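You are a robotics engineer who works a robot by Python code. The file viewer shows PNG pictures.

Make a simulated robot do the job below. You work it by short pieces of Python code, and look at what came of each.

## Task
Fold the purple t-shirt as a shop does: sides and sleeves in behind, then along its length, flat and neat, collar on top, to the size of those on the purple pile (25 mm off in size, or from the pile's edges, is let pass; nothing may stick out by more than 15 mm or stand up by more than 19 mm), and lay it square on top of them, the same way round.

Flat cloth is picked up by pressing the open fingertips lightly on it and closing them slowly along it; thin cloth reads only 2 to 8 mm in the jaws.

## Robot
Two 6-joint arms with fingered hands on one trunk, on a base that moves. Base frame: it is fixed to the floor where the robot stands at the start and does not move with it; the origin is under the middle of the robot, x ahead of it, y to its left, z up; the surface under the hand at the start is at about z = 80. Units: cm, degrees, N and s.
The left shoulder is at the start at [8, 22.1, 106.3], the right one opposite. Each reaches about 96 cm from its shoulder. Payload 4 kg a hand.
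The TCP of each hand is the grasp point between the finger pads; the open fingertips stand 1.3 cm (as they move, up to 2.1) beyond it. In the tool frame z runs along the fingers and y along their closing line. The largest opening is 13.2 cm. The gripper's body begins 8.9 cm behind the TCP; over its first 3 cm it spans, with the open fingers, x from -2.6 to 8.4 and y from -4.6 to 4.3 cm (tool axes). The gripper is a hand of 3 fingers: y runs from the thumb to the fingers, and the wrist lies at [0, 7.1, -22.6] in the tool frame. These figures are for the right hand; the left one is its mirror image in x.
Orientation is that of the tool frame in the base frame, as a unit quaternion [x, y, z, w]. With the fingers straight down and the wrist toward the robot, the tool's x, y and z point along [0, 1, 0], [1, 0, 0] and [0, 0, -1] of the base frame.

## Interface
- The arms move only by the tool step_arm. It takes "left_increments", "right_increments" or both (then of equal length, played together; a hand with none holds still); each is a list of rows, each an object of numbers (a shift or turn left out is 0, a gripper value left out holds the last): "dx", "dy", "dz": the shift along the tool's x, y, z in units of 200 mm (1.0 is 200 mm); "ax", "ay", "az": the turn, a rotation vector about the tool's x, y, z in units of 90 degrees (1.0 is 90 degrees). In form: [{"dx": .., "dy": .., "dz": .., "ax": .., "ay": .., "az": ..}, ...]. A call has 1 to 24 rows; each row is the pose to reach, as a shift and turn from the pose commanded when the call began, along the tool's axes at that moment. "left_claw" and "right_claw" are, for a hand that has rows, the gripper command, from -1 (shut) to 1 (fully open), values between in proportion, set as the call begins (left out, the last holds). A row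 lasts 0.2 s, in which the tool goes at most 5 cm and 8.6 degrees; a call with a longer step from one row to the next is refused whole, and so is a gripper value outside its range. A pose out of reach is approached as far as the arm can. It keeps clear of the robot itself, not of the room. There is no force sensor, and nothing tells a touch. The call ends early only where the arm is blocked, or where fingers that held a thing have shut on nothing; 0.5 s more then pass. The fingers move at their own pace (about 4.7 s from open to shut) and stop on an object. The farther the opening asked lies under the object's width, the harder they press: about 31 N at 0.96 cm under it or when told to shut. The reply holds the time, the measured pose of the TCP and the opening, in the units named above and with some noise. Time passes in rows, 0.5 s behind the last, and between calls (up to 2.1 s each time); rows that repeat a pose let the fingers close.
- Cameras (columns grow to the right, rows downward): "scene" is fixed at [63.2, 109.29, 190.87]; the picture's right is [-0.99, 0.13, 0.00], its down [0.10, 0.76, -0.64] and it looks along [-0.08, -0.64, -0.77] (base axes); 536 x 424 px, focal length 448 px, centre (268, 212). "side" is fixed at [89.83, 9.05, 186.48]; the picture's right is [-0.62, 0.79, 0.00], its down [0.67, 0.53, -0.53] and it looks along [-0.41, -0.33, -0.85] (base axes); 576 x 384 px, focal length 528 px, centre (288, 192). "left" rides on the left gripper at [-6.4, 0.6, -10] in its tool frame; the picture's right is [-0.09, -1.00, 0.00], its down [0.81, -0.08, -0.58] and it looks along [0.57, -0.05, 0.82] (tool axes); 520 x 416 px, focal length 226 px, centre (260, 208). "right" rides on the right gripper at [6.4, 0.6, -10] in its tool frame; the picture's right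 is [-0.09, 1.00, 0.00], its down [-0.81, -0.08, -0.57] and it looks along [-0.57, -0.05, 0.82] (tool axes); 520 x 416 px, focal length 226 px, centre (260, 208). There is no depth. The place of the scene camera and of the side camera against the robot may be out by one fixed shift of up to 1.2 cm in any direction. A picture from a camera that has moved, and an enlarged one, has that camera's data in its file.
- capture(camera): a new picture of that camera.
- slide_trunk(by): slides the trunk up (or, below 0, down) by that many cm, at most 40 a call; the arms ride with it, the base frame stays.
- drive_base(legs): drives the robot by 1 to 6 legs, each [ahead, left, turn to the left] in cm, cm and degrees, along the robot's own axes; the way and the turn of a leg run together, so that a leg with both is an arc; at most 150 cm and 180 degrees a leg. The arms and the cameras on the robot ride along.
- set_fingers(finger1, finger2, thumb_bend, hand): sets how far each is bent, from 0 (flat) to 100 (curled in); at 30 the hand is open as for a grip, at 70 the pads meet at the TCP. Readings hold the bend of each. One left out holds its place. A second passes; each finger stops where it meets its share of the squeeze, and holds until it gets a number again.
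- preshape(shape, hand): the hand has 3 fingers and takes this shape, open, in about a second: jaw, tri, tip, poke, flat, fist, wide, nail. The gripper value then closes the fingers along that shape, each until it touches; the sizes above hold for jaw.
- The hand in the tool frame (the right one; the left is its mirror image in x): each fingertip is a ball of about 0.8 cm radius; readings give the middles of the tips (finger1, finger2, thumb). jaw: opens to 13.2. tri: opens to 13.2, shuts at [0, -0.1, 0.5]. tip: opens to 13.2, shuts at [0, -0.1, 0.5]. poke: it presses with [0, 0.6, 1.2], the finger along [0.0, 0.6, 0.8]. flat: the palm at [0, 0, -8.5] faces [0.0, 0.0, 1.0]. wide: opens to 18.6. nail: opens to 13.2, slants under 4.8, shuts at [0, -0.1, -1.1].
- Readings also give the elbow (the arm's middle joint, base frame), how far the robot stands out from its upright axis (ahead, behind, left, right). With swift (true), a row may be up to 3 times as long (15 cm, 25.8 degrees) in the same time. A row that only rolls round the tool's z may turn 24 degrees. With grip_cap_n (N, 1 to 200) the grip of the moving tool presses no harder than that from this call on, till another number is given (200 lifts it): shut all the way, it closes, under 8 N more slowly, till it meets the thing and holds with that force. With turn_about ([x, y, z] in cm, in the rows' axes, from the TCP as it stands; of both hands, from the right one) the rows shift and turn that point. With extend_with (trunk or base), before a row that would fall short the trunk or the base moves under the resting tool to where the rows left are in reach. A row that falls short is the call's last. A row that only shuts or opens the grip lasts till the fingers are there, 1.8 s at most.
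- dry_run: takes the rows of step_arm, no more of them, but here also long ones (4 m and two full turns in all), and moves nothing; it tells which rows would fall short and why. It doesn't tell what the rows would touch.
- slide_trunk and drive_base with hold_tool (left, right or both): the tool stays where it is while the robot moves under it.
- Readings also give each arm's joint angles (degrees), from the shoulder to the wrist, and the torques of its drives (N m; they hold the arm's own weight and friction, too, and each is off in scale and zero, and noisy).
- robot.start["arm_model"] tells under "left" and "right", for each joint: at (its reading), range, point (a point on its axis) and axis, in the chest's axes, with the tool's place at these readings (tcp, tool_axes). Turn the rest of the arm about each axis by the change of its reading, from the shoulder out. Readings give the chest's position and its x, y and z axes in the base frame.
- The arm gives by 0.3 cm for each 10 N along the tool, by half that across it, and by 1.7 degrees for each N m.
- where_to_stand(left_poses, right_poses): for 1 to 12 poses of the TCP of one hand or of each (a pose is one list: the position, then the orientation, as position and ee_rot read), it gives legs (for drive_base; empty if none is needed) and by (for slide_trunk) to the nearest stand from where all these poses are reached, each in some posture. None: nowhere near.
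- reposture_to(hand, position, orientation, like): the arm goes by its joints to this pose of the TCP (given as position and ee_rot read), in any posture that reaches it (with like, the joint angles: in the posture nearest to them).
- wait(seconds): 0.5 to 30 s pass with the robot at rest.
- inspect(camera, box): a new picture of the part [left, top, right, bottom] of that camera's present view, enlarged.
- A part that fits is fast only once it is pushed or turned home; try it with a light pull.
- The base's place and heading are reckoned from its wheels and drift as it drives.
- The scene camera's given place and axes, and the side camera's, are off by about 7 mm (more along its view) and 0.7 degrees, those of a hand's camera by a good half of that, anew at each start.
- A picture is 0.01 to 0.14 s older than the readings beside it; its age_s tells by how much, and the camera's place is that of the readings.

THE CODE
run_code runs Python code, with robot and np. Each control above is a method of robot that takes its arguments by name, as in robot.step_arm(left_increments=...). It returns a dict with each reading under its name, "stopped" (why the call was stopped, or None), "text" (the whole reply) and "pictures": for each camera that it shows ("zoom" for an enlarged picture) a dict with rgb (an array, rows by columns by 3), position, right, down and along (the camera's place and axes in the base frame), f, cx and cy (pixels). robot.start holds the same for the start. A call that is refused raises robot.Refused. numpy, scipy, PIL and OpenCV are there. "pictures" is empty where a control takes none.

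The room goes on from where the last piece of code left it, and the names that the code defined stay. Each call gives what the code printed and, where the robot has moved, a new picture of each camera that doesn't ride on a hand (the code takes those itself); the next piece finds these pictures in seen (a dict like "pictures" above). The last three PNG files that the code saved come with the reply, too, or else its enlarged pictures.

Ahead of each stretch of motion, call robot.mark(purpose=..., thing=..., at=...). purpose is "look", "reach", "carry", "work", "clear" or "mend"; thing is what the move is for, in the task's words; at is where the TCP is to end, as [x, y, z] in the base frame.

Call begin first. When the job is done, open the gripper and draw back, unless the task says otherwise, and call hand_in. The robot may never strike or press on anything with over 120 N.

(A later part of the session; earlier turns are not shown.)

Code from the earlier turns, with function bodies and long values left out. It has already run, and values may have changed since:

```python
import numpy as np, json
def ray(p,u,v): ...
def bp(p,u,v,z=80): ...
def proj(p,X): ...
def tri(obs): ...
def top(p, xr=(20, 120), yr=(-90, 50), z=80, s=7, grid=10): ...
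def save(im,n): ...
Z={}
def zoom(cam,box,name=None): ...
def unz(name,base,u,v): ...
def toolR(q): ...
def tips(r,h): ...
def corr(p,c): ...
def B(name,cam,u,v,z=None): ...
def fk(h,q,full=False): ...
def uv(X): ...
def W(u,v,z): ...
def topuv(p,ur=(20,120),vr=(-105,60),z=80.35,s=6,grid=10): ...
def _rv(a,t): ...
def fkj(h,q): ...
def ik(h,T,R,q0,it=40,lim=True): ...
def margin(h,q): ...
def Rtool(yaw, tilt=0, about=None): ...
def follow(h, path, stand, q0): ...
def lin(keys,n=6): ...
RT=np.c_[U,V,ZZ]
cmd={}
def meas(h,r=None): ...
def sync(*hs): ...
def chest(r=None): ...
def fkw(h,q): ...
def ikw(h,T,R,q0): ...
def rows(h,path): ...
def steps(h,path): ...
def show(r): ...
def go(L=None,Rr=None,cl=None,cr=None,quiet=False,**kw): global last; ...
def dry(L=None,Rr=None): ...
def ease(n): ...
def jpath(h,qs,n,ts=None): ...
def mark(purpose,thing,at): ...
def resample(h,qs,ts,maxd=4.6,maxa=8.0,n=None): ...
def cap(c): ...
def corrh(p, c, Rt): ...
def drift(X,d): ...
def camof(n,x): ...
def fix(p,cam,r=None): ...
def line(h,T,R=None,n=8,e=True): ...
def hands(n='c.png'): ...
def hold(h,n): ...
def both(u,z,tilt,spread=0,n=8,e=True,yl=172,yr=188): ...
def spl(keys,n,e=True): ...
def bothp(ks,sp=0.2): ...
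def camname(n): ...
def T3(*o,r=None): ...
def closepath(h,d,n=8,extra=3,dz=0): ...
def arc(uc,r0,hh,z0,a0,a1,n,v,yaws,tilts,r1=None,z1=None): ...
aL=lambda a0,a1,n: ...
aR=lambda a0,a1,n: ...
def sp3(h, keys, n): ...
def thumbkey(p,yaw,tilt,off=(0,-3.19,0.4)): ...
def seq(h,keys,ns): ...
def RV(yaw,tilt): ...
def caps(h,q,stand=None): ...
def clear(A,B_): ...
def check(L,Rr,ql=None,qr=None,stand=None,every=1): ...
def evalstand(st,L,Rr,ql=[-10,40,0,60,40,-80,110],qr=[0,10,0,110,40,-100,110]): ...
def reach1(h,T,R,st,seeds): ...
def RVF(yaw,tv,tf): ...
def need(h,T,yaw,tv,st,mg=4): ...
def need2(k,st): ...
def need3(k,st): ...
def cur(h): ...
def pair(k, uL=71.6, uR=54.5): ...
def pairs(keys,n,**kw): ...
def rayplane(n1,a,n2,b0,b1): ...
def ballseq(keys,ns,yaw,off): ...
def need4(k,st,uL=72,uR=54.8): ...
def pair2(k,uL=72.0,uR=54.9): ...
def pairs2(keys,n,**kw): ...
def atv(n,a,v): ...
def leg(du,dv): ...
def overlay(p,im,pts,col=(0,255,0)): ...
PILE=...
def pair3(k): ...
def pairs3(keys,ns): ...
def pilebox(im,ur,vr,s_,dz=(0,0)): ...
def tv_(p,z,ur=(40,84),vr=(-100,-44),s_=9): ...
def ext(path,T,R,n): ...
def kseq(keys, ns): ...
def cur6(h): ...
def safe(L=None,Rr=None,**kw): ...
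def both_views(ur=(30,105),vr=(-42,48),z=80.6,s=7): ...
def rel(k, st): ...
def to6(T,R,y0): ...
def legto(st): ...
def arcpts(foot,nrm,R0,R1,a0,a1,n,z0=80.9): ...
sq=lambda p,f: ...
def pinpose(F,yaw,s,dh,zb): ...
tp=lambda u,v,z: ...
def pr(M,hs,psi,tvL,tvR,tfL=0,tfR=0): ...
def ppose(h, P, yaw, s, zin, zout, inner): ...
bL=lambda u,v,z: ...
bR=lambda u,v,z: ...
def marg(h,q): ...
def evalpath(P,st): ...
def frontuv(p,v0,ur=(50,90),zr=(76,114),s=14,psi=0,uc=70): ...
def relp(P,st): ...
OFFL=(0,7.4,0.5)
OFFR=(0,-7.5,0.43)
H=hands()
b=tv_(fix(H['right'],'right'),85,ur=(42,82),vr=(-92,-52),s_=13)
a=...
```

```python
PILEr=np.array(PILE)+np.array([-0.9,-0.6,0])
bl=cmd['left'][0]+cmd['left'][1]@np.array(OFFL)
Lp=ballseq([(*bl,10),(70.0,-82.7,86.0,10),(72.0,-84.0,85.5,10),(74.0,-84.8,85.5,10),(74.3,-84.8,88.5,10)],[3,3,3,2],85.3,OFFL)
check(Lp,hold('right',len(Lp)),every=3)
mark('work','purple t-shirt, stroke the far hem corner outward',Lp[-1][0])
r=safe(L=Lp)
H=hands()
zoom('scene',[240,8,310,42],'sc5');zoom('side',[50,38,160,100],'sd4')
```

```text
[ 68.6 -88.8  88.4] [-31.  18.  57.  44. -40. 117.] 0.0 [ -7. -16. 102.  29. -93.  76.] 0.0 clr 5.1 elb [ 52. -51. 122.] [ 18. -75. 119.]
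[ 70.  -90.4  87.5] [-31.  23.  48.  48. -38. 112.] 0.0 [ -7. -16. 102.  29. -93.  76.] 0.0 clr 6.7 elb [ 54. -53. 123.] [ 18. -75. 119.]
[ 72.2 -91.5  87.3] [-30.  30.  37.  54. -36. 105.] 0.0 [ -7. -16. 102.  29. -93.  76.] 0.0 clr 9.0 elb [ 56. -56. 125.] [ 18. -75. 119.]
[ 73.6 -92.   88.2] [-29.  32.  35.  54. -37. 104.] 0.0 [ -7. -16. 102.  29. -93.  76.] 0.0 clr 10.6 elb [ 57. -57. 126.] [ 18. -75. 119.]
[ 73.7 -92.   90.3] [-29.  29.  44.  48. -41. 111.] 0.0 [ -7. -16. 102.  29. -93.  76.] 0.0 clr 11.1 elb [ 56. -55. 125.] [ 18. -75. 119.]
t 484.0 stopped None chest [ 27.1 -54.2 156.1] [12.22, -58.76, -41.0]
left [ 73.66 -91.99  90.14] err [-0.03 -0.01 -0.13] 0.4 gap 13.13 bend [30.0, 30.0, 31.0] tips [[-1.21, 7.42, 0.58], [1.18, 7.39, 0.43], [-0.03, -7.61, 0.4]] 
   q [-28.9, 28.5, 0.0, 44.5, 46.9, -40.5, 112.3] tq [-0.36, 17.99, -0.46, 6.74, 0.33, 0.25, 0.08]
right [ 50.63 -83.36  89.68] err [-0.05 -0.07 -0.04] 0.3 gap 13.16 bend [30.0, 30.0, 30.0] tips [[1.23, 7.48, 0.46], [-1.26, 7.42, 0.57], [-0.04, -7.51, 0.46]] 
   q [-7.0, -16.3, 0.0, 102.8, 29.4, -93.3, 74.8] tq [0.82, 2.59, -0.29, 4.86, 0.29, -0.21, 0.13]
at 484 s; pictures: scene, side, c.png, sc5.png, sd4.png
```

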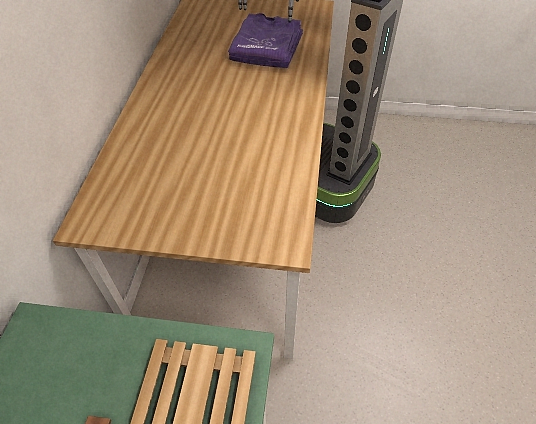

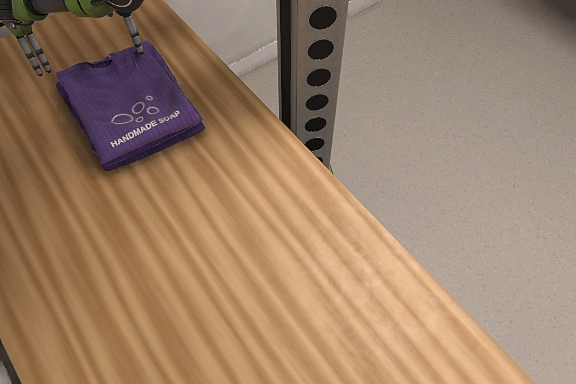

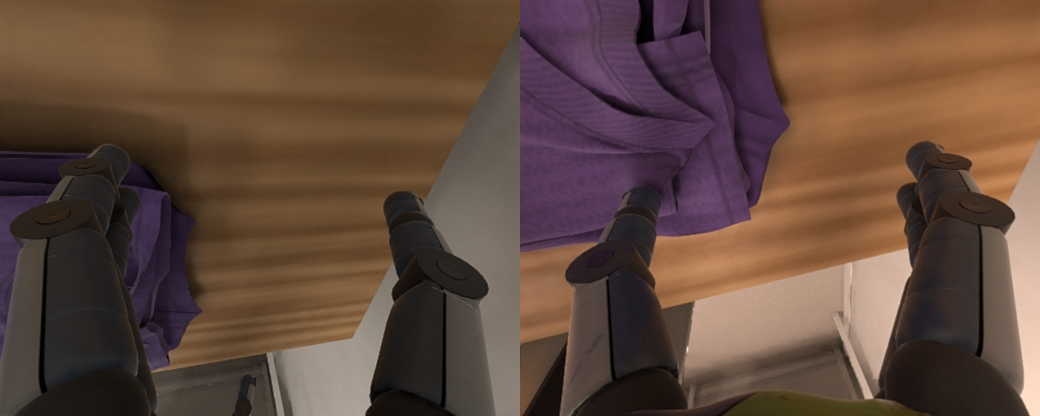

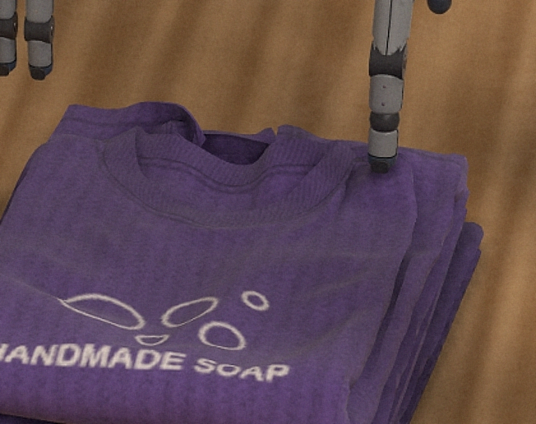

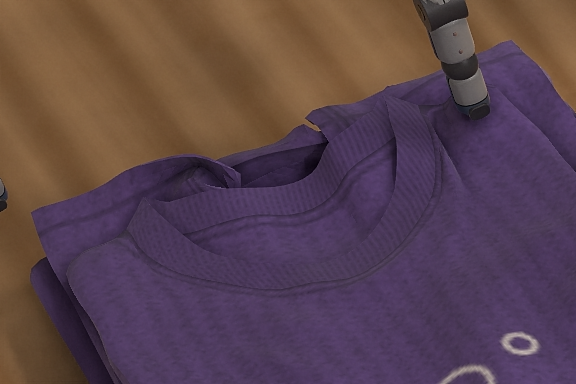

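```python
print('far hem corner',T3(('sc5',69,105),('sd4',32,212)))
print('arch top',T3(('sc5',165,102),('sd4',178,155)))
print('far tip',T3(('sc5',138,126),('sd4',141,197)))
print('far shoulder',T3(('sc5',45,142),('sd4',70,260)))
mark('reach','purple t-shirt, far shoulder',(70.5,-80,92))
Lp=kseq([cur6('left'),(72,-86,91.8,85.3,7,0),(70.5,-80,92,85.3,3,0)],[3,3])
check(Lp,hold('right',len(Lp)),every=3)
r=safe(L=Lp)
H=hands()
zoom('left',[130,90,390,350],'l1')
a=tv_(fix(H['left'],'left'),85.7,ur=(42,82),vr=(-92,-52),s_=13);b=tv_(fix(H['right'],'right'),85.7,ur=(42,82),vr=(-92,-52),s_=13)
save(np.hstack([a,b]),'t.png')
```

```text
far hem corner (array([ 72.97, -84.63,  85.74]), array([0.07, 0.07]))
arch top (array([ 66.07, -80.41,  88.6 ]), array([0.12, 0.12]))
far tip (array([ 68.19, -82.  ,  86.  ]), array([0.08, 0.08]))
far shoulder (array([ 73.25, -79.31,  86.39]), array([0.36, 0.36]))
[ 73.1 -90.   91. ] [-28.  24.  53.  44. -45. 116.] 0.0 [ -7. -16. 102.  29. -93.  76.] 0.0 clr 10.2 elb [ 55. -53. 123.] [ 18. -75. 119.]
[ 71.5 -84.   91.9] [-26.  14.  71.  37. -53. 124.] 0.0 [ -7. -16. 102.  29. -93.  76.] 0.0 clr 7.8 elb [ 52. -48. 121.] [ 18. -75. 119.]
[ 70.5 -80.   92. ] [-25.   9.  78.  34. -58. 126.] 0.0 [ -7. -16. 102.  29. -93.  76.] 0.0 clr 7.2 elb [ 50. -45. 120.] [ 18. -75. 119.]
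t 485.8 stopped None chest [ 27.1 -54.2 156.1] [12.22, -58.76, -41.0]
left [ 70.55 -80.03  91.97] err [ 0.05 -0.03 -0.03] 0.2 gap 13.13 bend [30.0, 30.0, 31.0] tips [[-1.21, 7.42, 0.58], [1.18, 7.39, 0.43], [-0.03, -7.61, 0.4]] 
   q [-25.1, 8.7, 0.0, 78.5, 33.4, -57.8, 125.9] tq [-0.69, 11.71, 0.28, 7.11, 0.22, 0.43, 0.08]
right [ 50.66 -83.36  89.68] err [-0.02 -0.08 -0.04] 0.3 gap 13.16 bend [30.0, 30.0, 30.0] tips [[1.23, 7.48, 0.46], [-1.26, 7.42, 0.57], [-0.04, -7.51, 0.46]] 
   q [-7.0, -16.3, 0.0, 102.7, 29.4, -93.4, 74.8] tq [0.49, 1.86, 0.15, 5.49, 0.25, -0.16, 0.21]
at 486 s; pictures: scene, side, c.png, l1.png, t.png
```

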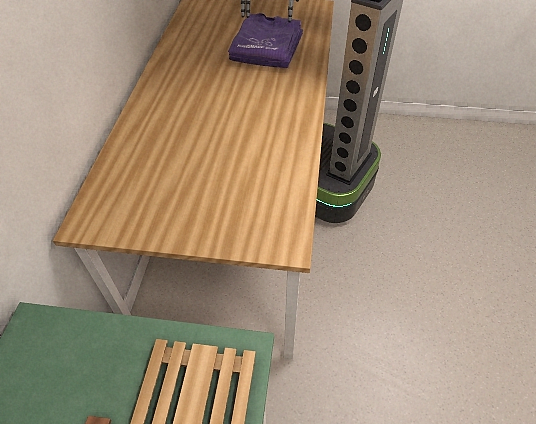

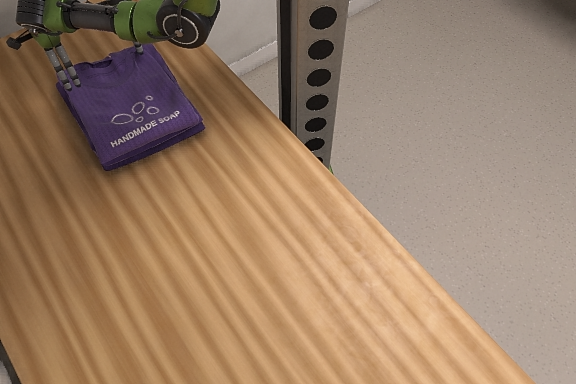

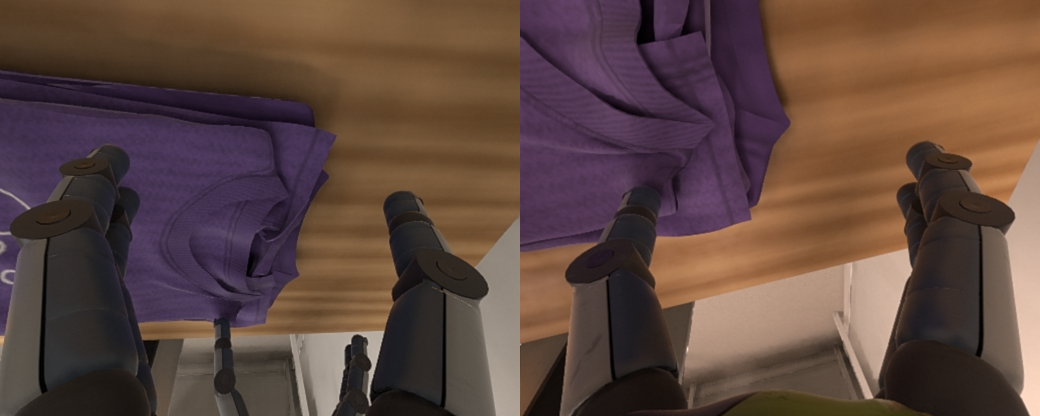

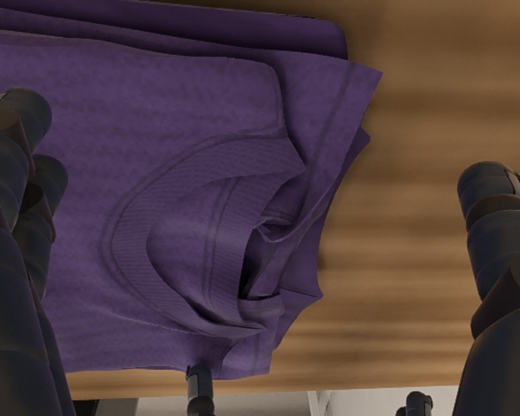

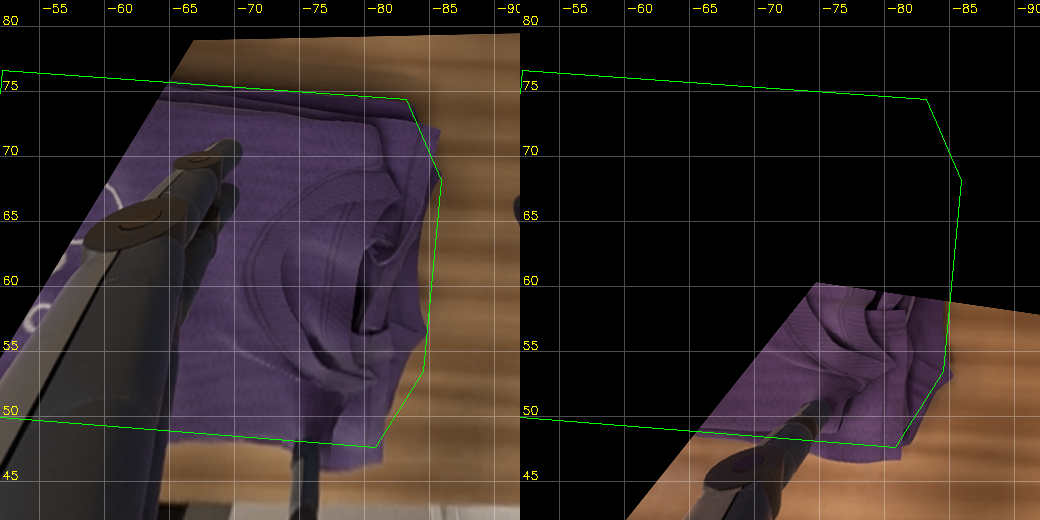

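```python
zoom('left',[225,165,335,300],'l2');zoom('side',[70,48,130,88],'sd5');zoom('scene',[250,10,290,36],'sc6')
```

```text
at 486 s; pictures: l2.png, sd5.png, sc6.png
```

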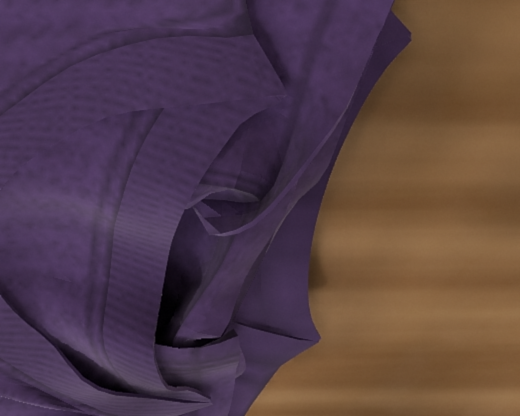

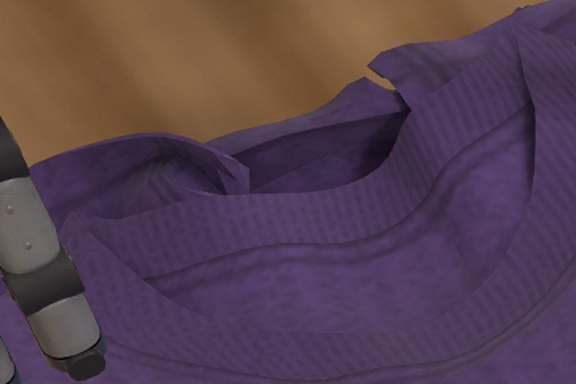

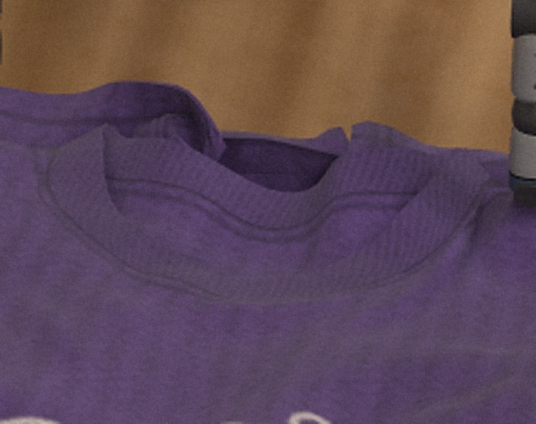

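```python
bl=cmd['left'][0]+cmd['left'][1]@np.array(OFFL);br=cmd['right'][0]+cmd['right'][1]@np.array(OFFR)
Lp=ballseq([(*bl,3),(66.3,-75.8,88.8,8),(65.0,-78.5,87.1,10),(63.8,-81,86.3,10),(62.2,-83.6,85.8,10),(61.0,-86.2,85.6,10),(61.0,-86.5,88.5,8)],[3,2,2,3,3,2],85.3,OFFL)
Rp=ballseq([(*br,10),(46,-76.5,89.5,10),(43.3,-78,89.8,10),(43.0,-79,89.8,10)],[4,6,5],265.3,OFFR)
check(Lp,Rp,every=2)
mark('work','purple t-shirt, stroke the hem flap flat',Lp[-1][0])
r=safe(L=Lp,Rr=Rp)
H=hands()
zoom('scene',[240,8,310,42],'sc5');zoom('side',[50,38,160,100],'sd4')
```

```text
[ 68.5 -80.9  91.5] [-27.   7.  79.  35. -54. 126.] 0.0 [ -6. -18. 105.  29. -94.  74.] 0.0 clr 6.6 elb [ 49. -45. 119.] [ 17. -75. 119.]
[ 65.7 -83.   90.3] [-31.   7.  77.  37. -48. 126.] 0.0 [ -3. -22. 109.  29. -96.  72.] 0.0 clr 6.3 elb [ 48. -45. 119.] [ 14. -73. 120.]
[ 64.4 -85.7  88.9] [-34.   9.  71.  39. -42. 124.] 0.0 [ -1. -24. 111.  28. -97.  70.] 0.0 clr 6.6 elb [ 49. -46. 120.] [ 14. -72. 120.]
[ 63.2 -88.2  88.1] [-37.  12.  65.  39. -38. 125.] 0.0 [  2. -25. 112.  28. -98.  67.] 0.0 clr 6.5 elb [ 49. -48. 120.] [ 13. -71. 121.]
[ 62.1 -89.9  87.7] [-39.  15.  61.  39. -36. 127.] 0.0 [  4. -26. 113.  27. -99.  65.] 0.0 clr 6.2 elb [ 49. -50. 121.] [ 13. -71. 121.]
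[ 61.1 -91.8  87.5] [-41.  17.  57.  38. -33. 128.] 0.0 [   6.  -26.  113.   27. -100.   64.] 0.0 clr 5.6 elb [ 49. -51. 121.] [ 13. -71. 121.]
[ 60.4 -93.4  87.4] [-43.  20.  53.  39. -31. 128.] 0.0 [   7.  -26.  113.   27. -100.   63.] 0.0 clr 5.2 elb [ 50. -53. 122.] [ 13. -70. 121.]
[ 60.4 -93.7  90. ] [-43.  20.  59.  31. -37. 137.] 0.0 [   8.  -26.  112.   27. -101.   62.] 0.0 clr 5.8 elb [ 49. -53. 122.] [ 14. -70. 121.]
t 489.4 stopped None chest [ 27.  -54.2 156.1] [12.22, -58.76, -41.0]
left [ 60.4  -93.77  89.96] err [ 0.01 -0.04 -0.06] 0.2 gap 13.13 bend [30.0, 30.0, 31.0] tips [[-1.22, 7.43, 0.58], [1.18, 7.39, 0.43], [-0.03, -7.61, 0.4]] 
   q [-43.3, 19.5, 0.0, 58.8, 30.5, -37.1, 137.0] tq [0.15, 15.44, -0.16, 7.06, 0.16, 0.43, 0.07]
right [ 42.32 -86.42  91.45] err [-0.07 -0.13 -0.07] 0.3 gap 13.16 bend [30.0, 30.0, 30.0] tips [[1.23, 7.48, 0.46], [-1.26, 7.42, 0.57], [-0.04, -7.51, 0.46]] 
   q [8.5, -25.9, 0.0, 112.5, 26.8, -100.8, 61.1] tq [0.75, -0.79, 0.31, 5.13, 0.17, -0.48, 0.06]
at 489 s; pictures: scene, side, c.png, sc5.png, sd4.png
```

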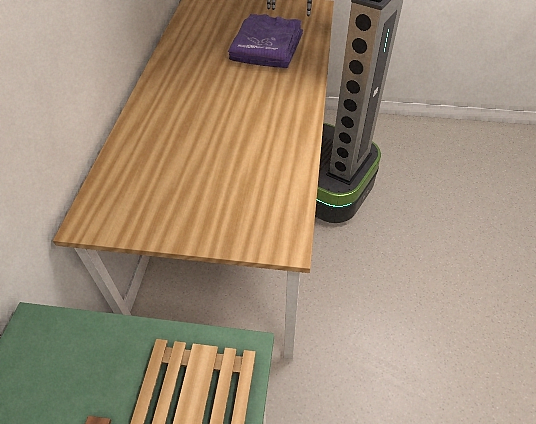

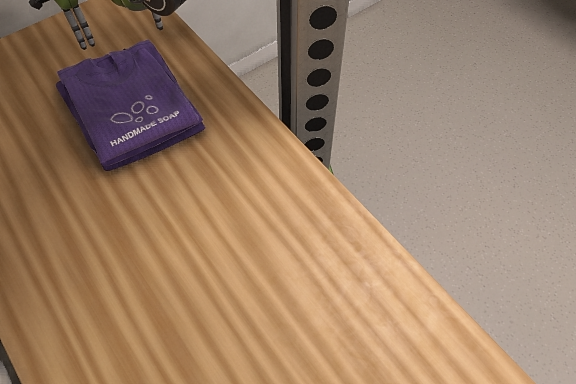

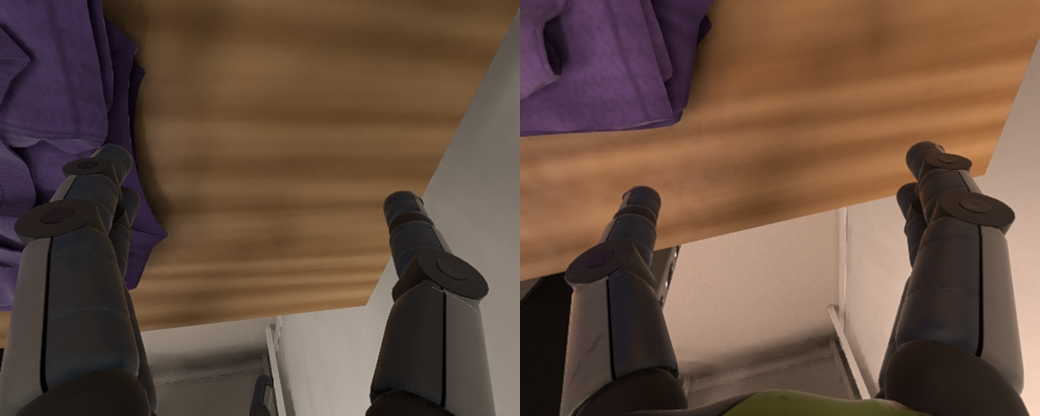

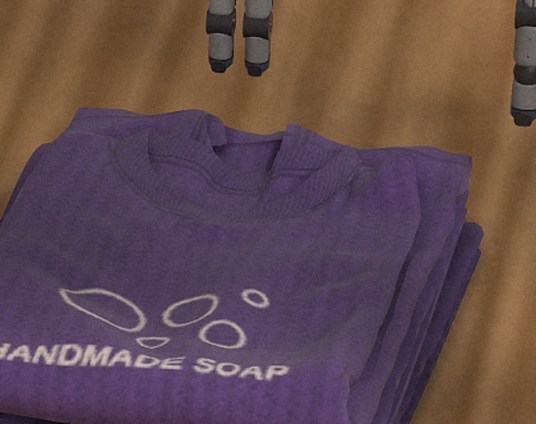

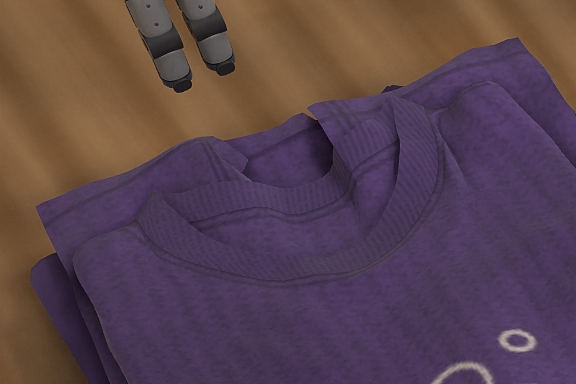

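```python
print('far hem corner',T3(('sc5',78,108),('sd4',36,206)))
print('near hem corner',T3(('sc5',471,157),('sd4',517,38)))
print('far tip',T3(('sc5',150,127),('sd4',151,191)))
print('near tip',T3(('sc5',349,147),('sd4',393,97)))
print('near shoulder',T3(('sc5',412,162),('sd4',490,82)))
print('far shoulder',T3(('sc5',45,144),('sd4',78,240)))
print('far flap corner',T3(('sc5',205,111),('sd4',213,137)),'near flap corner',T3(('sc5',289,124),('sd4',308,107)))
zoom('scene',[222,5,312,75],'sc4');zoom('side',[45,35,225,175],'sd3')
a=tv_(fix(Z['sc4'],'scene'),86,ur=(42,82),vr=(-92,-42),s_=10);b=tv_(fix(Z['sd3'],'side'),86,ur=(42,82),vr=(-92,-42),s_=10)
save(np.hstack([a,b]),'t.png')
```

```text
far hem corner (array([ 72.57, -85.62,  85.08]), array([0.05, 0.05]))
near hem corner (array([ 47.37, -80.81,  85.82]), array([0.09, 0.09]))
far tip (array([ 67.53, -82.41,  85.73]), array([0.11, 0.11]))
near tip (array([ 54.82, -80.27,  86.33]), array([0.06, 0.06]))
near shoulder (array([ 50.65, -77.18,  87.26]), array([0.03, 0.03]))
far shoulder (array([ 72.83, -79.36,  86.69]), array([0.92, 0.92]))
far flap corner (array([ 63.84, -81.91,  87.37]), array([0.09, 0.09])) near flap corner (array([ 58.74, -81.82,  86.75]), array([0.08, 0.08]))
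at 489 s; pictures: sc4.png, sd3.png, t.png
```

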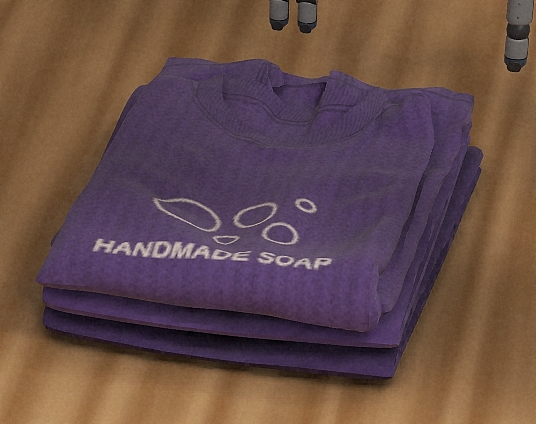

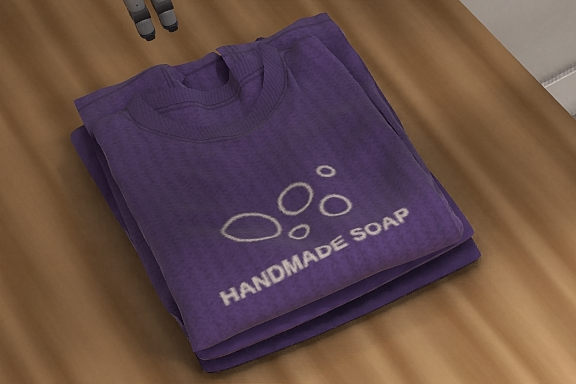

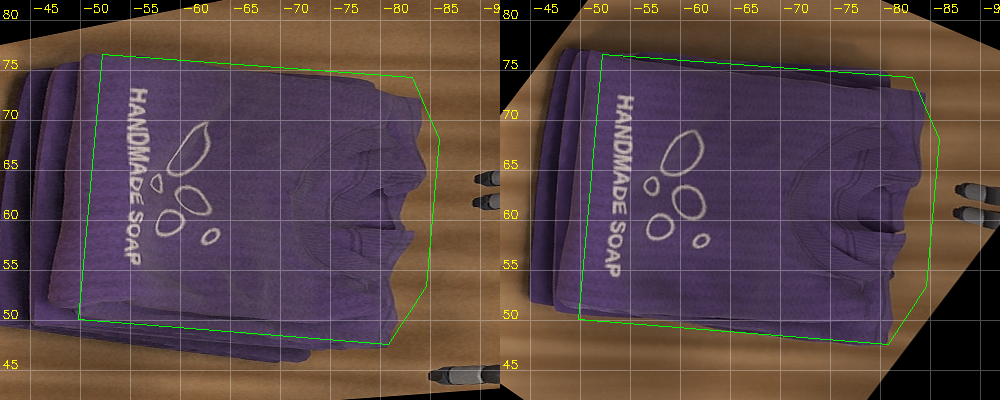

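```python
mark('reach','purple t-shirt, both shoulder seams',(70.2,-81,90))
Lp=kseq([cur6('left'),(66,-86,91,85.3,0,0),(70.2,-81.0,90.2,85.3,-8,0)],[6,8])
Rp=kseq([cur6('right'),(46,-82,91.3,265.3,0,0),(50.6,-77.8,90.4,265.3,-8,0)],[6,8])
check(Lp,Rp,every=4)
r=safe(L=Lp,Rr=Rp,cl=-0.2,cr=-0.2)
H=hands()
a=tv_(fix(H['left'],'left'),86.3,ur=(42,82),vr=(-92,-62),s_=15);b=tv_(fix(H['right'],'right'),86.5,ur=(42,82),vr=(-92,-62),s_=15)
save(np.hstack([a,b]),'t.png')
```

```text
[ 61.5 -92.2  90.3] [-41.  18.  61.  30. -40. 137.] 0.0 [   7.  -25.  112.   29. -101.   64.] 0.0 clr 6.1 elb [ 50. -52. 122.] [ 14. -71. 120.]
[ 65.3 -86.9  91. ] [-36.  15.  68.  27. -51. 136.] 0.0 [   3.  -22.  108.   35. -102.   68.] 0.0 clr 7.0 elb [ 50. -50. 121.] [ 15. -72. 120.]
[ 67.9 -83.6  90.9] [-32.  15.  70.  26. -56. 135.] 0.0 [  -0.  -18.  104.   41. -102.   72.] 0.0 clr 7.1 elb [ 51. -49. 121.] [ 17. -74. 119.]
[ 69.9 -81.3  90.4] [-29.  16.  68.  24. -60. 134.] 0.0 [  -4.  -15.  100.   45. -100.   74.] 0.0 clr 6.8 elb [ 52. -49. 121.] [ 18. -75. 119.]
[ 70.2 -81.   90.2] [-29.  16.  67.  23. -60. 133.] 0.0 [ -4. -15.  99.  46. -99.  75.] 0.0 clr 6.6 elb [ 52. -50. 121.] [ 19. -75. 119.]
t 492.7 stopped None chest [ 27.1 -54.2 156.1] [12.22, -58.76, -41.0]
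left [ 70.25 -81.03  90.21] err [ 0.05 -0.03  0.01] 0.3 gap 5.25 bend [54.0, 54.0, 54.0] tips [[-1.25, 3.43, 0.44], [1.19, 3.39, 0.4], [0.06, -3.53, 0.32]] 
   q [-29.5, 16.1, 0.0, 67.6, 22.8, -60.3, 134.0] tq [0.22, 15.75, 0.01, 6.28, 0.18, 0.3, 0.13]
right [ 50.59 -77.83  90.35] err [-0.01 -0.03 -0.05] 0.3 gap 5.28 bend [54.0, 54.0, 54.0] tips [[1.24, 3.49, 0.51], [-1.22, 3.42, 0.5], [0.05, -3.41, 0.42]] 
   q [-3.9, -14.9, 0.0, 99.2, 45.8, -99.7, 74.1] tq [0.24, 2.64, 0.25, 5.38, 0.53, -0.15, 0.21]
at 493 s; pictures: scene, side, c.png, t.png
```

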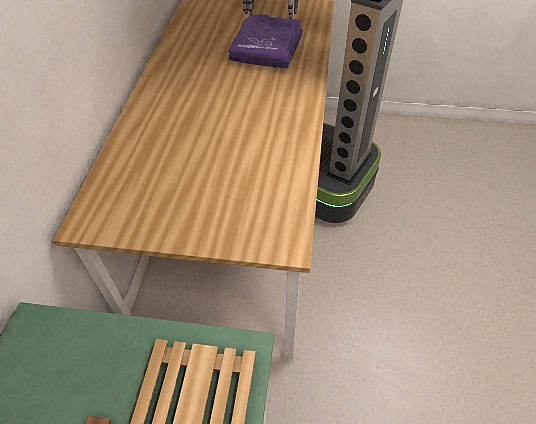

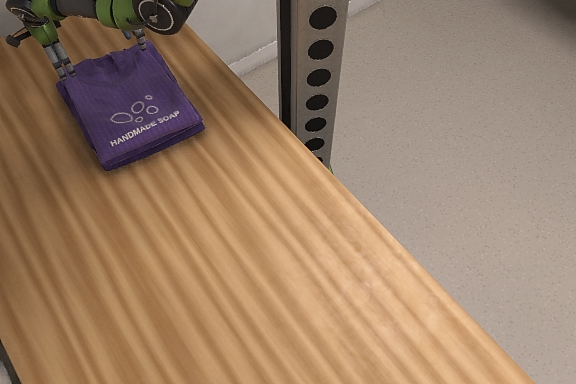

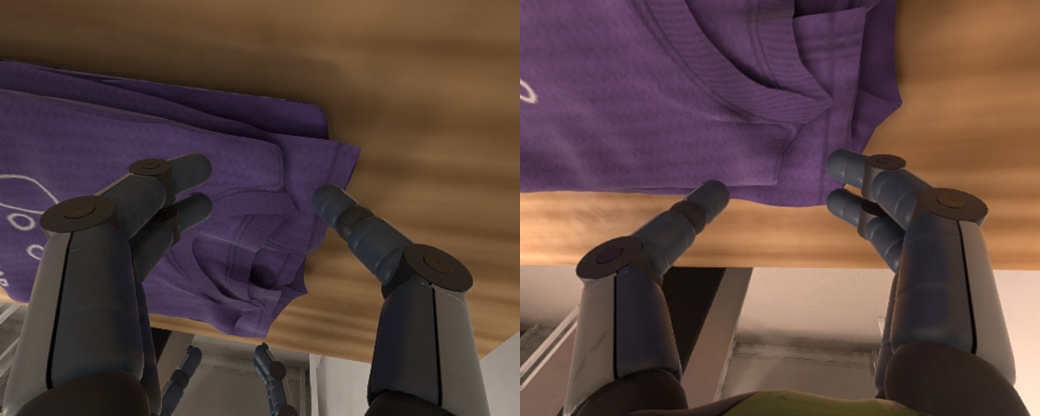

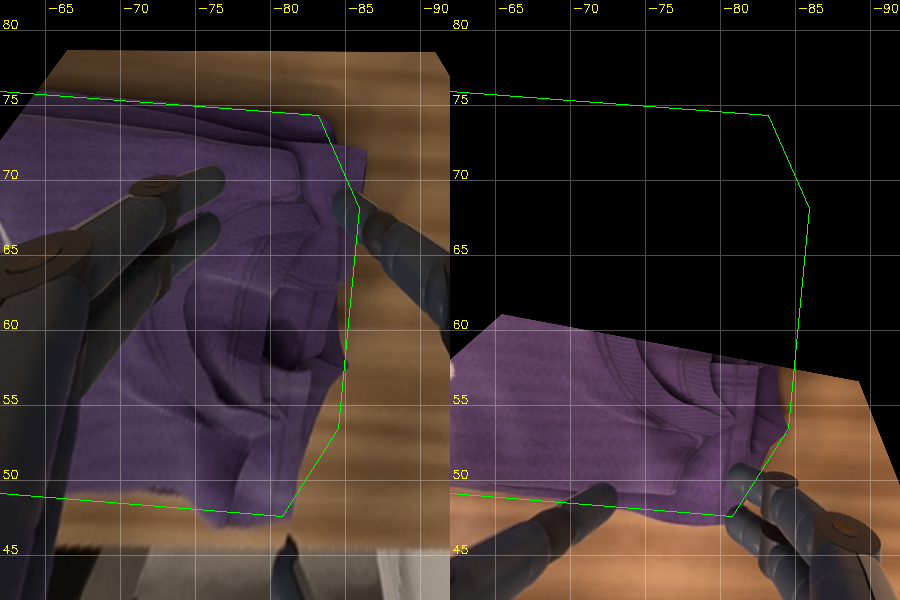

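```python
zoom('left',[200,100,380,250],'l3');zoom('right',[180,70,360,220],'r3')
```

```text
at 493 s; pictures: l3.png, r3.png
```

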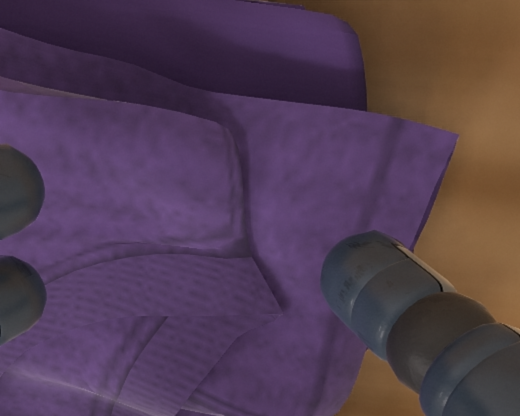

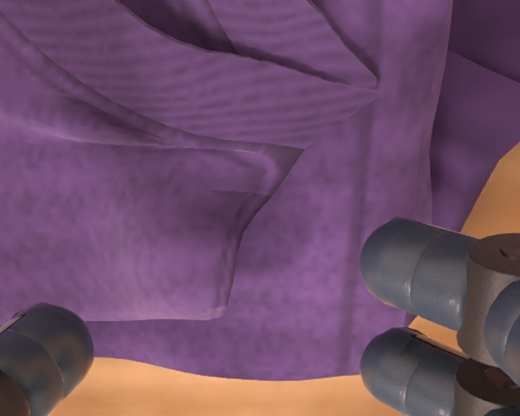

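```python
PL=(70.4,-78.2);PR=(51.1,-74.2)
tl=ppose('left',PL,87,6.9,85.5,86.0,'f');tr=ppose('right',PR,269,6.9,85.4,86.0,'t')
print(tl[0],tr[0])
mark('reach','purple t-shirt, both shoulder seams',tl[0])
L0=line('left',tl[0],tl[1],5);R0=line('right',tr[0],tr[1],5)
check(L0,R0,every=4)
r=safe(L=L0,Rr=R0)
H=hands()
zoom('left',[160,90,380,270],'l3');zoom('right',[160,80,380,260],'r3')
```

```text
[ 70.22387398 -81.56068458  86.19626058] [ 51.03993994 -77.64083865  86.15300875]
[ 70.2 -81.1  89.6] [-29.  16.  67.  25. -58. 132.] 0.0 [ -6. -15.  99.  44. -98.  75.] 0.0 clr 6.5 elb [ 52. -49. 121.] [ 19. -75. 119.]
[ 70.2 -81.6  86.2] [-27.  13.  62.  38. -46. 120.] 0.0 [-16. -15.  95.  34. -87.  77.] 0.0 clr 6.4 elb [ 51. -48. 121.] [ 18. -76. 119.]
t 494.3 stopped None chest [ 27.  -54.1 156.1] [12.22, -58.76, -41.0]
left [ 70.27 -81.44  86.33] err [0.04 0.12 0.13] 0.5 gap 5.3 bend [54.0, 54.0, 54.0] tips [[-1.25, 3.43, 0.44], [1.16, 3.51, 0.47], [0.06, -3.53, 0.32]] 
   q [-26.7, 12.9, 0.0, 63.2, 36.6, -46.8, 121.4] tq [0.43, 12.27, -0.27, 5.16, 0.35, 0.42, 0.06]
right [ 51.01 -77.63  86.28] err [-0.03  0.01  0.13] 0.3 gap 5.23 bend [54.0, 54.0, 54.0] tips [[1.24, 3.49, 0.51], [-1.22, 3.42, 0.5], [0.03, -3.37, 0.44]] 
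   q [-15.4, -15.1, 0.0, 95.4, 34.0, -87.4, 76.3] tq [-0.25, 2.47, -0.32, 4.34, 0.01, 0.28, 0.15]
at 495 s; pictures: scene, side, c.png, l3.png, r3.png
```

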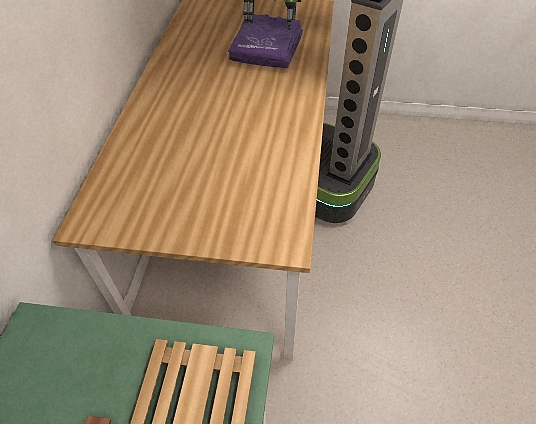

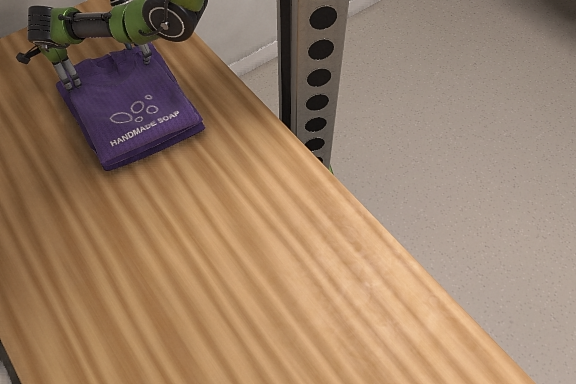

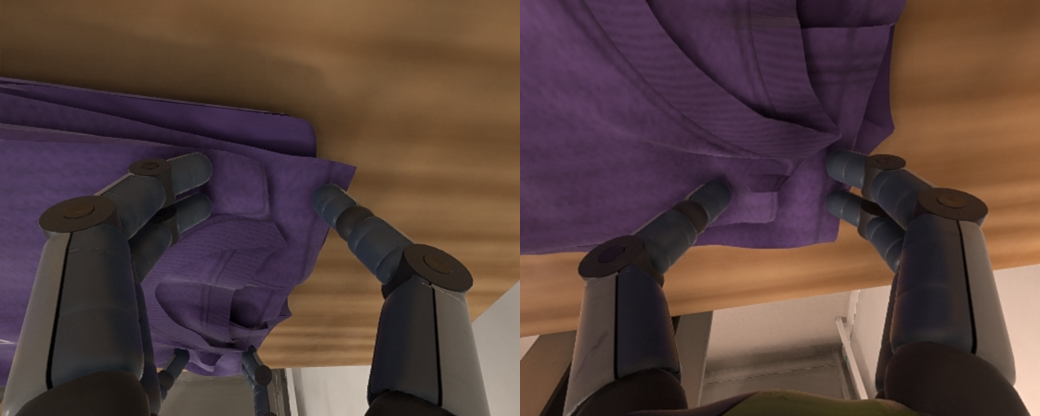

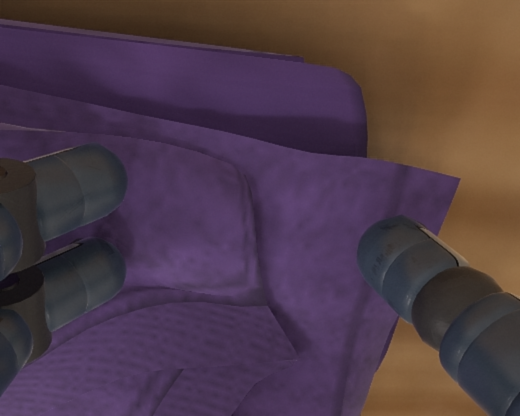

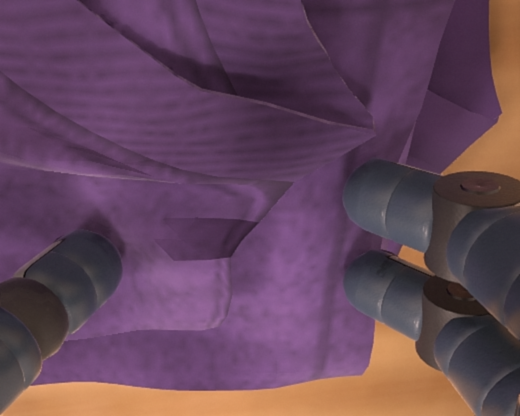

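```python
zoom('left',[160,310,280,400],'l4');zoom('scene',[236,8,296,42],'sc5');zoom('side',[50,50,120,100],'sd4')
```

```text
at 497 s; pictures: l4.png, sc5.png, sd4.png
```

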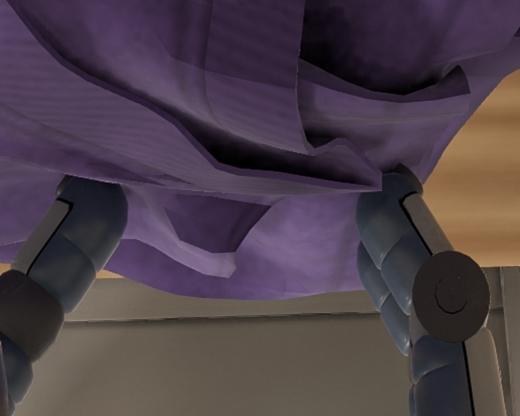

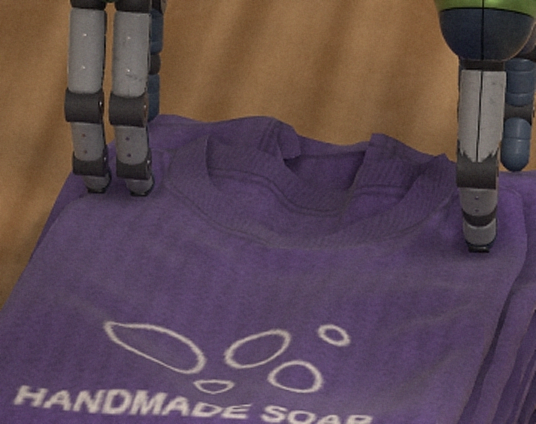

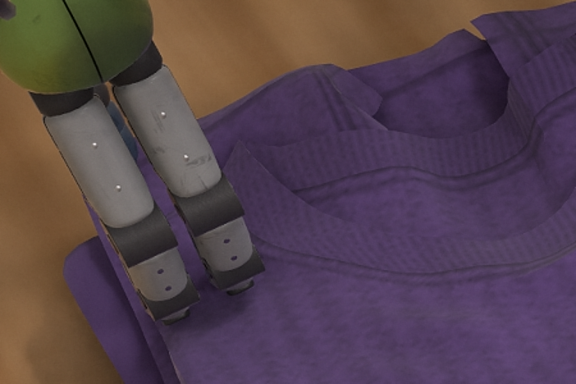

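```python
print('near shoulder corner',T3(('l4',233,273),('r3',224,325)))
print('near seam kink',T3(('l4',236,252),('r3',232,257)))
print('near collar base',T3(('l4',270,206),('r3',292,183)))
print('near tip',T3(('l4',382,189),('r3',373,128)))
print('near flap corner',T3(('l4',468,93),('sc5',373,133)))
print('far tip fixed',T3(('sc5',206,134),('sd4',241,141)))
for a in [(298,359),(245,168),(257,290),(460,179)]:
    o,d=ray(fix(Z['l3'],'left'),*a);o=RT.T@o;d=RT.T@d
    print(a,[np.round(o+d*(z-o[2])/d[2],1) for z in (84,85,86,87)])
print(T3(('l3',298,359),('sd4',241,141)),T3(('l3',298,359),('sc5',206,134)))
for a in [(364,375),(300,300)]:
    o,d=ray(fix(Z['r3'],'right'),*a);o=RT.T@o;d=RT.T@d
    print(a,[np.round(o+d*(z-o[2])/d[2],1) for z in (84,85,86,87)])
```

```text
near shoulder corner (array([ 49.52, -77.46,  86.5 ]), array([0.08, 0.08]))
near seam kink (array([ 51.6 , -77.79,  86.85]), array([0.01, 0.01]))
near collar base (array([ 53.08, -78.88,  86.64]), array([0.29, 0.29]))
near tip (array([ 53.85, -80.93,  86.57]), array([0.1, 0.1]))
near flap corner (array([ 58.64, -82.41,  86.8 ]), array([0.26, 0.26]))
far tip fixed (array([ 67.62, -81.88,  86.23]), array([0.01, 0.01]))
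(298, 359) [array([ 64.8, -83.8,  84. ]), array([ 65.7, -83.5,  85. ]), array([ 66.7, -83.2,  86. ]), array([ 67.7, -83. ,  87. ])]
(245, 168) [array([ 71.4, -81.7,  84. ]), array([ 71.8, -81.6,  85. ]), array([ 72.3, -81.5,  86. ]), array([ 72.7, -81.4,  87. ])]
(257, 290) [array([ 67.6, -82.2,  84. ]), array([ 68.3, -82.1,  85. ]), array([ 69.1, -82. ,  86. ]), array([ 69.8, -81.8,  87. ])]
(460, 179) [array([ 71.2, -87.3,  84. ]), array([ 71.7, -86.7,  85. ]), array([ 72.1, -86.2,  86. ]), array([ 72.6, -85.7,  87. ])]
(array([ 67.22, -82.92,  85.87]), array([0.52, 0.52])) (array([ 67.47, -82.91,  86.14]), array([0.48, 0.48]))
(364, 375) [array([ 44.7, -81.7,  84. ]), array([ 45.7, -81.4,  85. ]), array([ 46.7, -81.1,  86. ]), array([ 47.7, -80.7,  87. ])]
(300, 300) [array([ 48.1, -79.7,  84. ]), array([ 48.9, -79.5,  85. ]), array([ 49.6, -79.3,  86. ]), array([ 50.3, -79.2,  87. ])]
at 497 s; pictures: none, as the robot has not moved
```

```python
mark('work','purple t-shirt, pinch the shoulder seams',(70.3,-79.3,86))
ss=[max(2.3,6.9-0.52*(i+1)) for i in range(13)]
Lp=[ppose('left',PL,87,s,85.55,np.interp(s,[2.3,4.5,6.9],[85.7,85.7,85.9]),'f') for s in ss]
Rp=[ppose('right',PR,269,s,85.45,np.interp(s,[2.3,4.5,6.9],[85.7,85.85,86.0]),'t') for s in ss]
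r=safe(L=Lp,Rr=Rp,cl=-1,cr=-1)
H=hands()
zoom('left',[160,90,380,270],'l3');zoom('right',[160,80,380,260],'r3')
```

```text
t 500.4 stopped None chest [ 27.  -54.2 156.1] [12.22, -58.76, -41.0]
left [ 70.38 -79.32  86.2 ] err [ 0.04 -0.03  0.13] 0.4 gap 0.0 bend [70.0, 70.0, 70.0] tips [[-1.19, 0.76, 0.61], [1.17, 0.72, 0.52], [-0.01, -0.89, 0.46]] 
   q [-25.5, 10.9, 0.0, 66.2, 34.5, -49.5, 122.6] tq [-0.79, 10.58, -0.09, 4.88, 0.13, 0.39, 0.03]
right [ 51.17 -75.48  86.19] err [ 0.09 -0.15  0.16] 0.3 gap 0.05 bend [70.0, 70.0, 72.0] tips [[1.18, 0.69, 0.62], [-1.17, 0.94, 0.49], [0.0, -0.69, 0.31]] 
   q [-23.0, -15.7, 0.0, 96.2, 31.4, -82.7, 83.0] tq [-0.97, 0.03, -0.49, 3.6, 0.72, -0.1, 0.17]
at 501 s; pictures: scene, side, c.png, l3.png, r3.png
```

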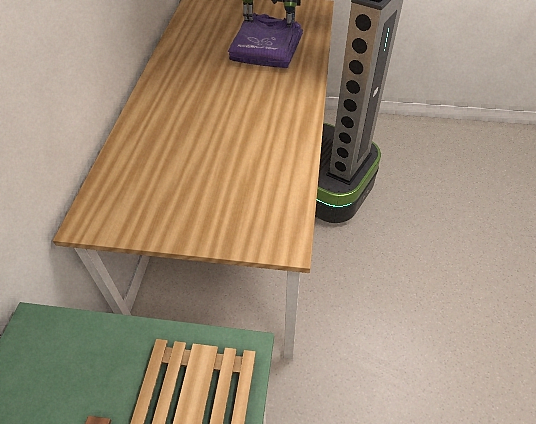

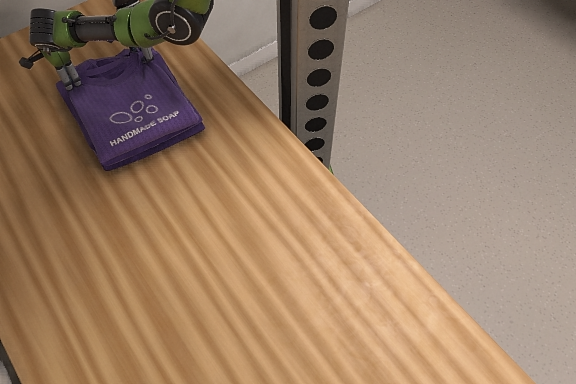

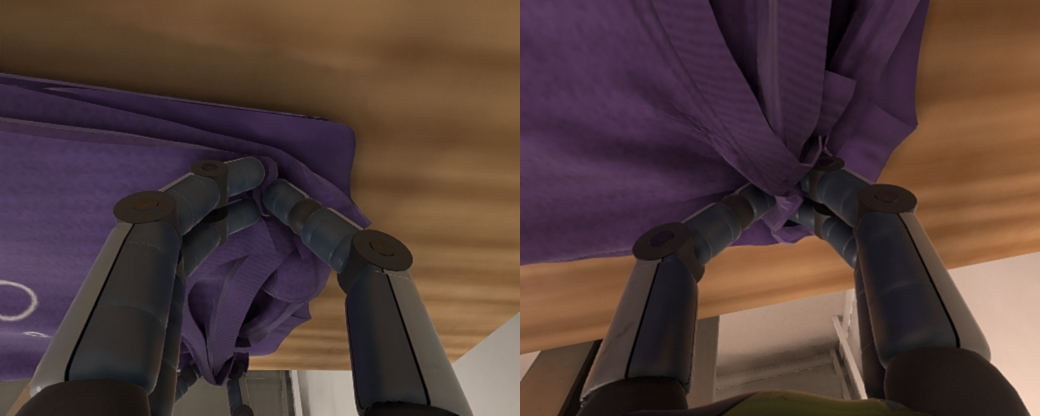

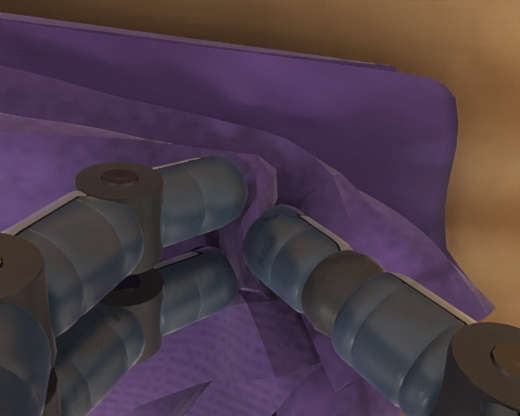

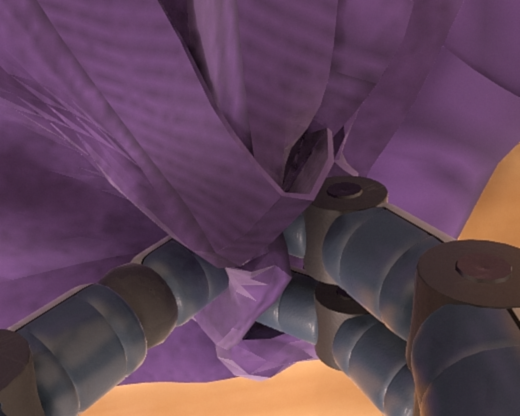

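```python
zoom('left',[170,180,380,400],'l4');zoom('scene',[240,8,310,42],'sc5');zoom('side',[50,38,170,105],'sd4')
```

```text
at 503 s; pictures: l4.png, sc5.png, sd4.png
```

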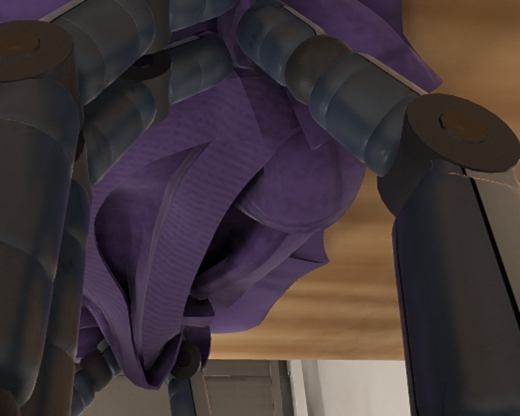

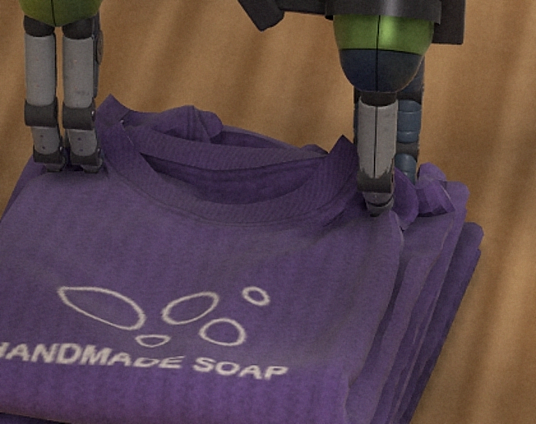

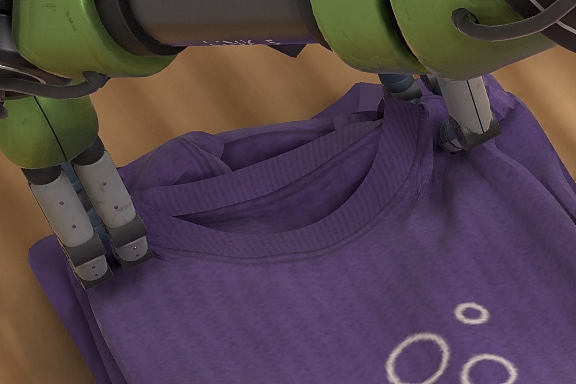

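```python
zoom('right',[200,0,420,170],'r4');zoom('right',[220,160,340,260],'r5');zoom('left',[220,130,390,290],'l5')
```

```text
at 503 s; pictures: r4.png, r5.png, l5.png
```

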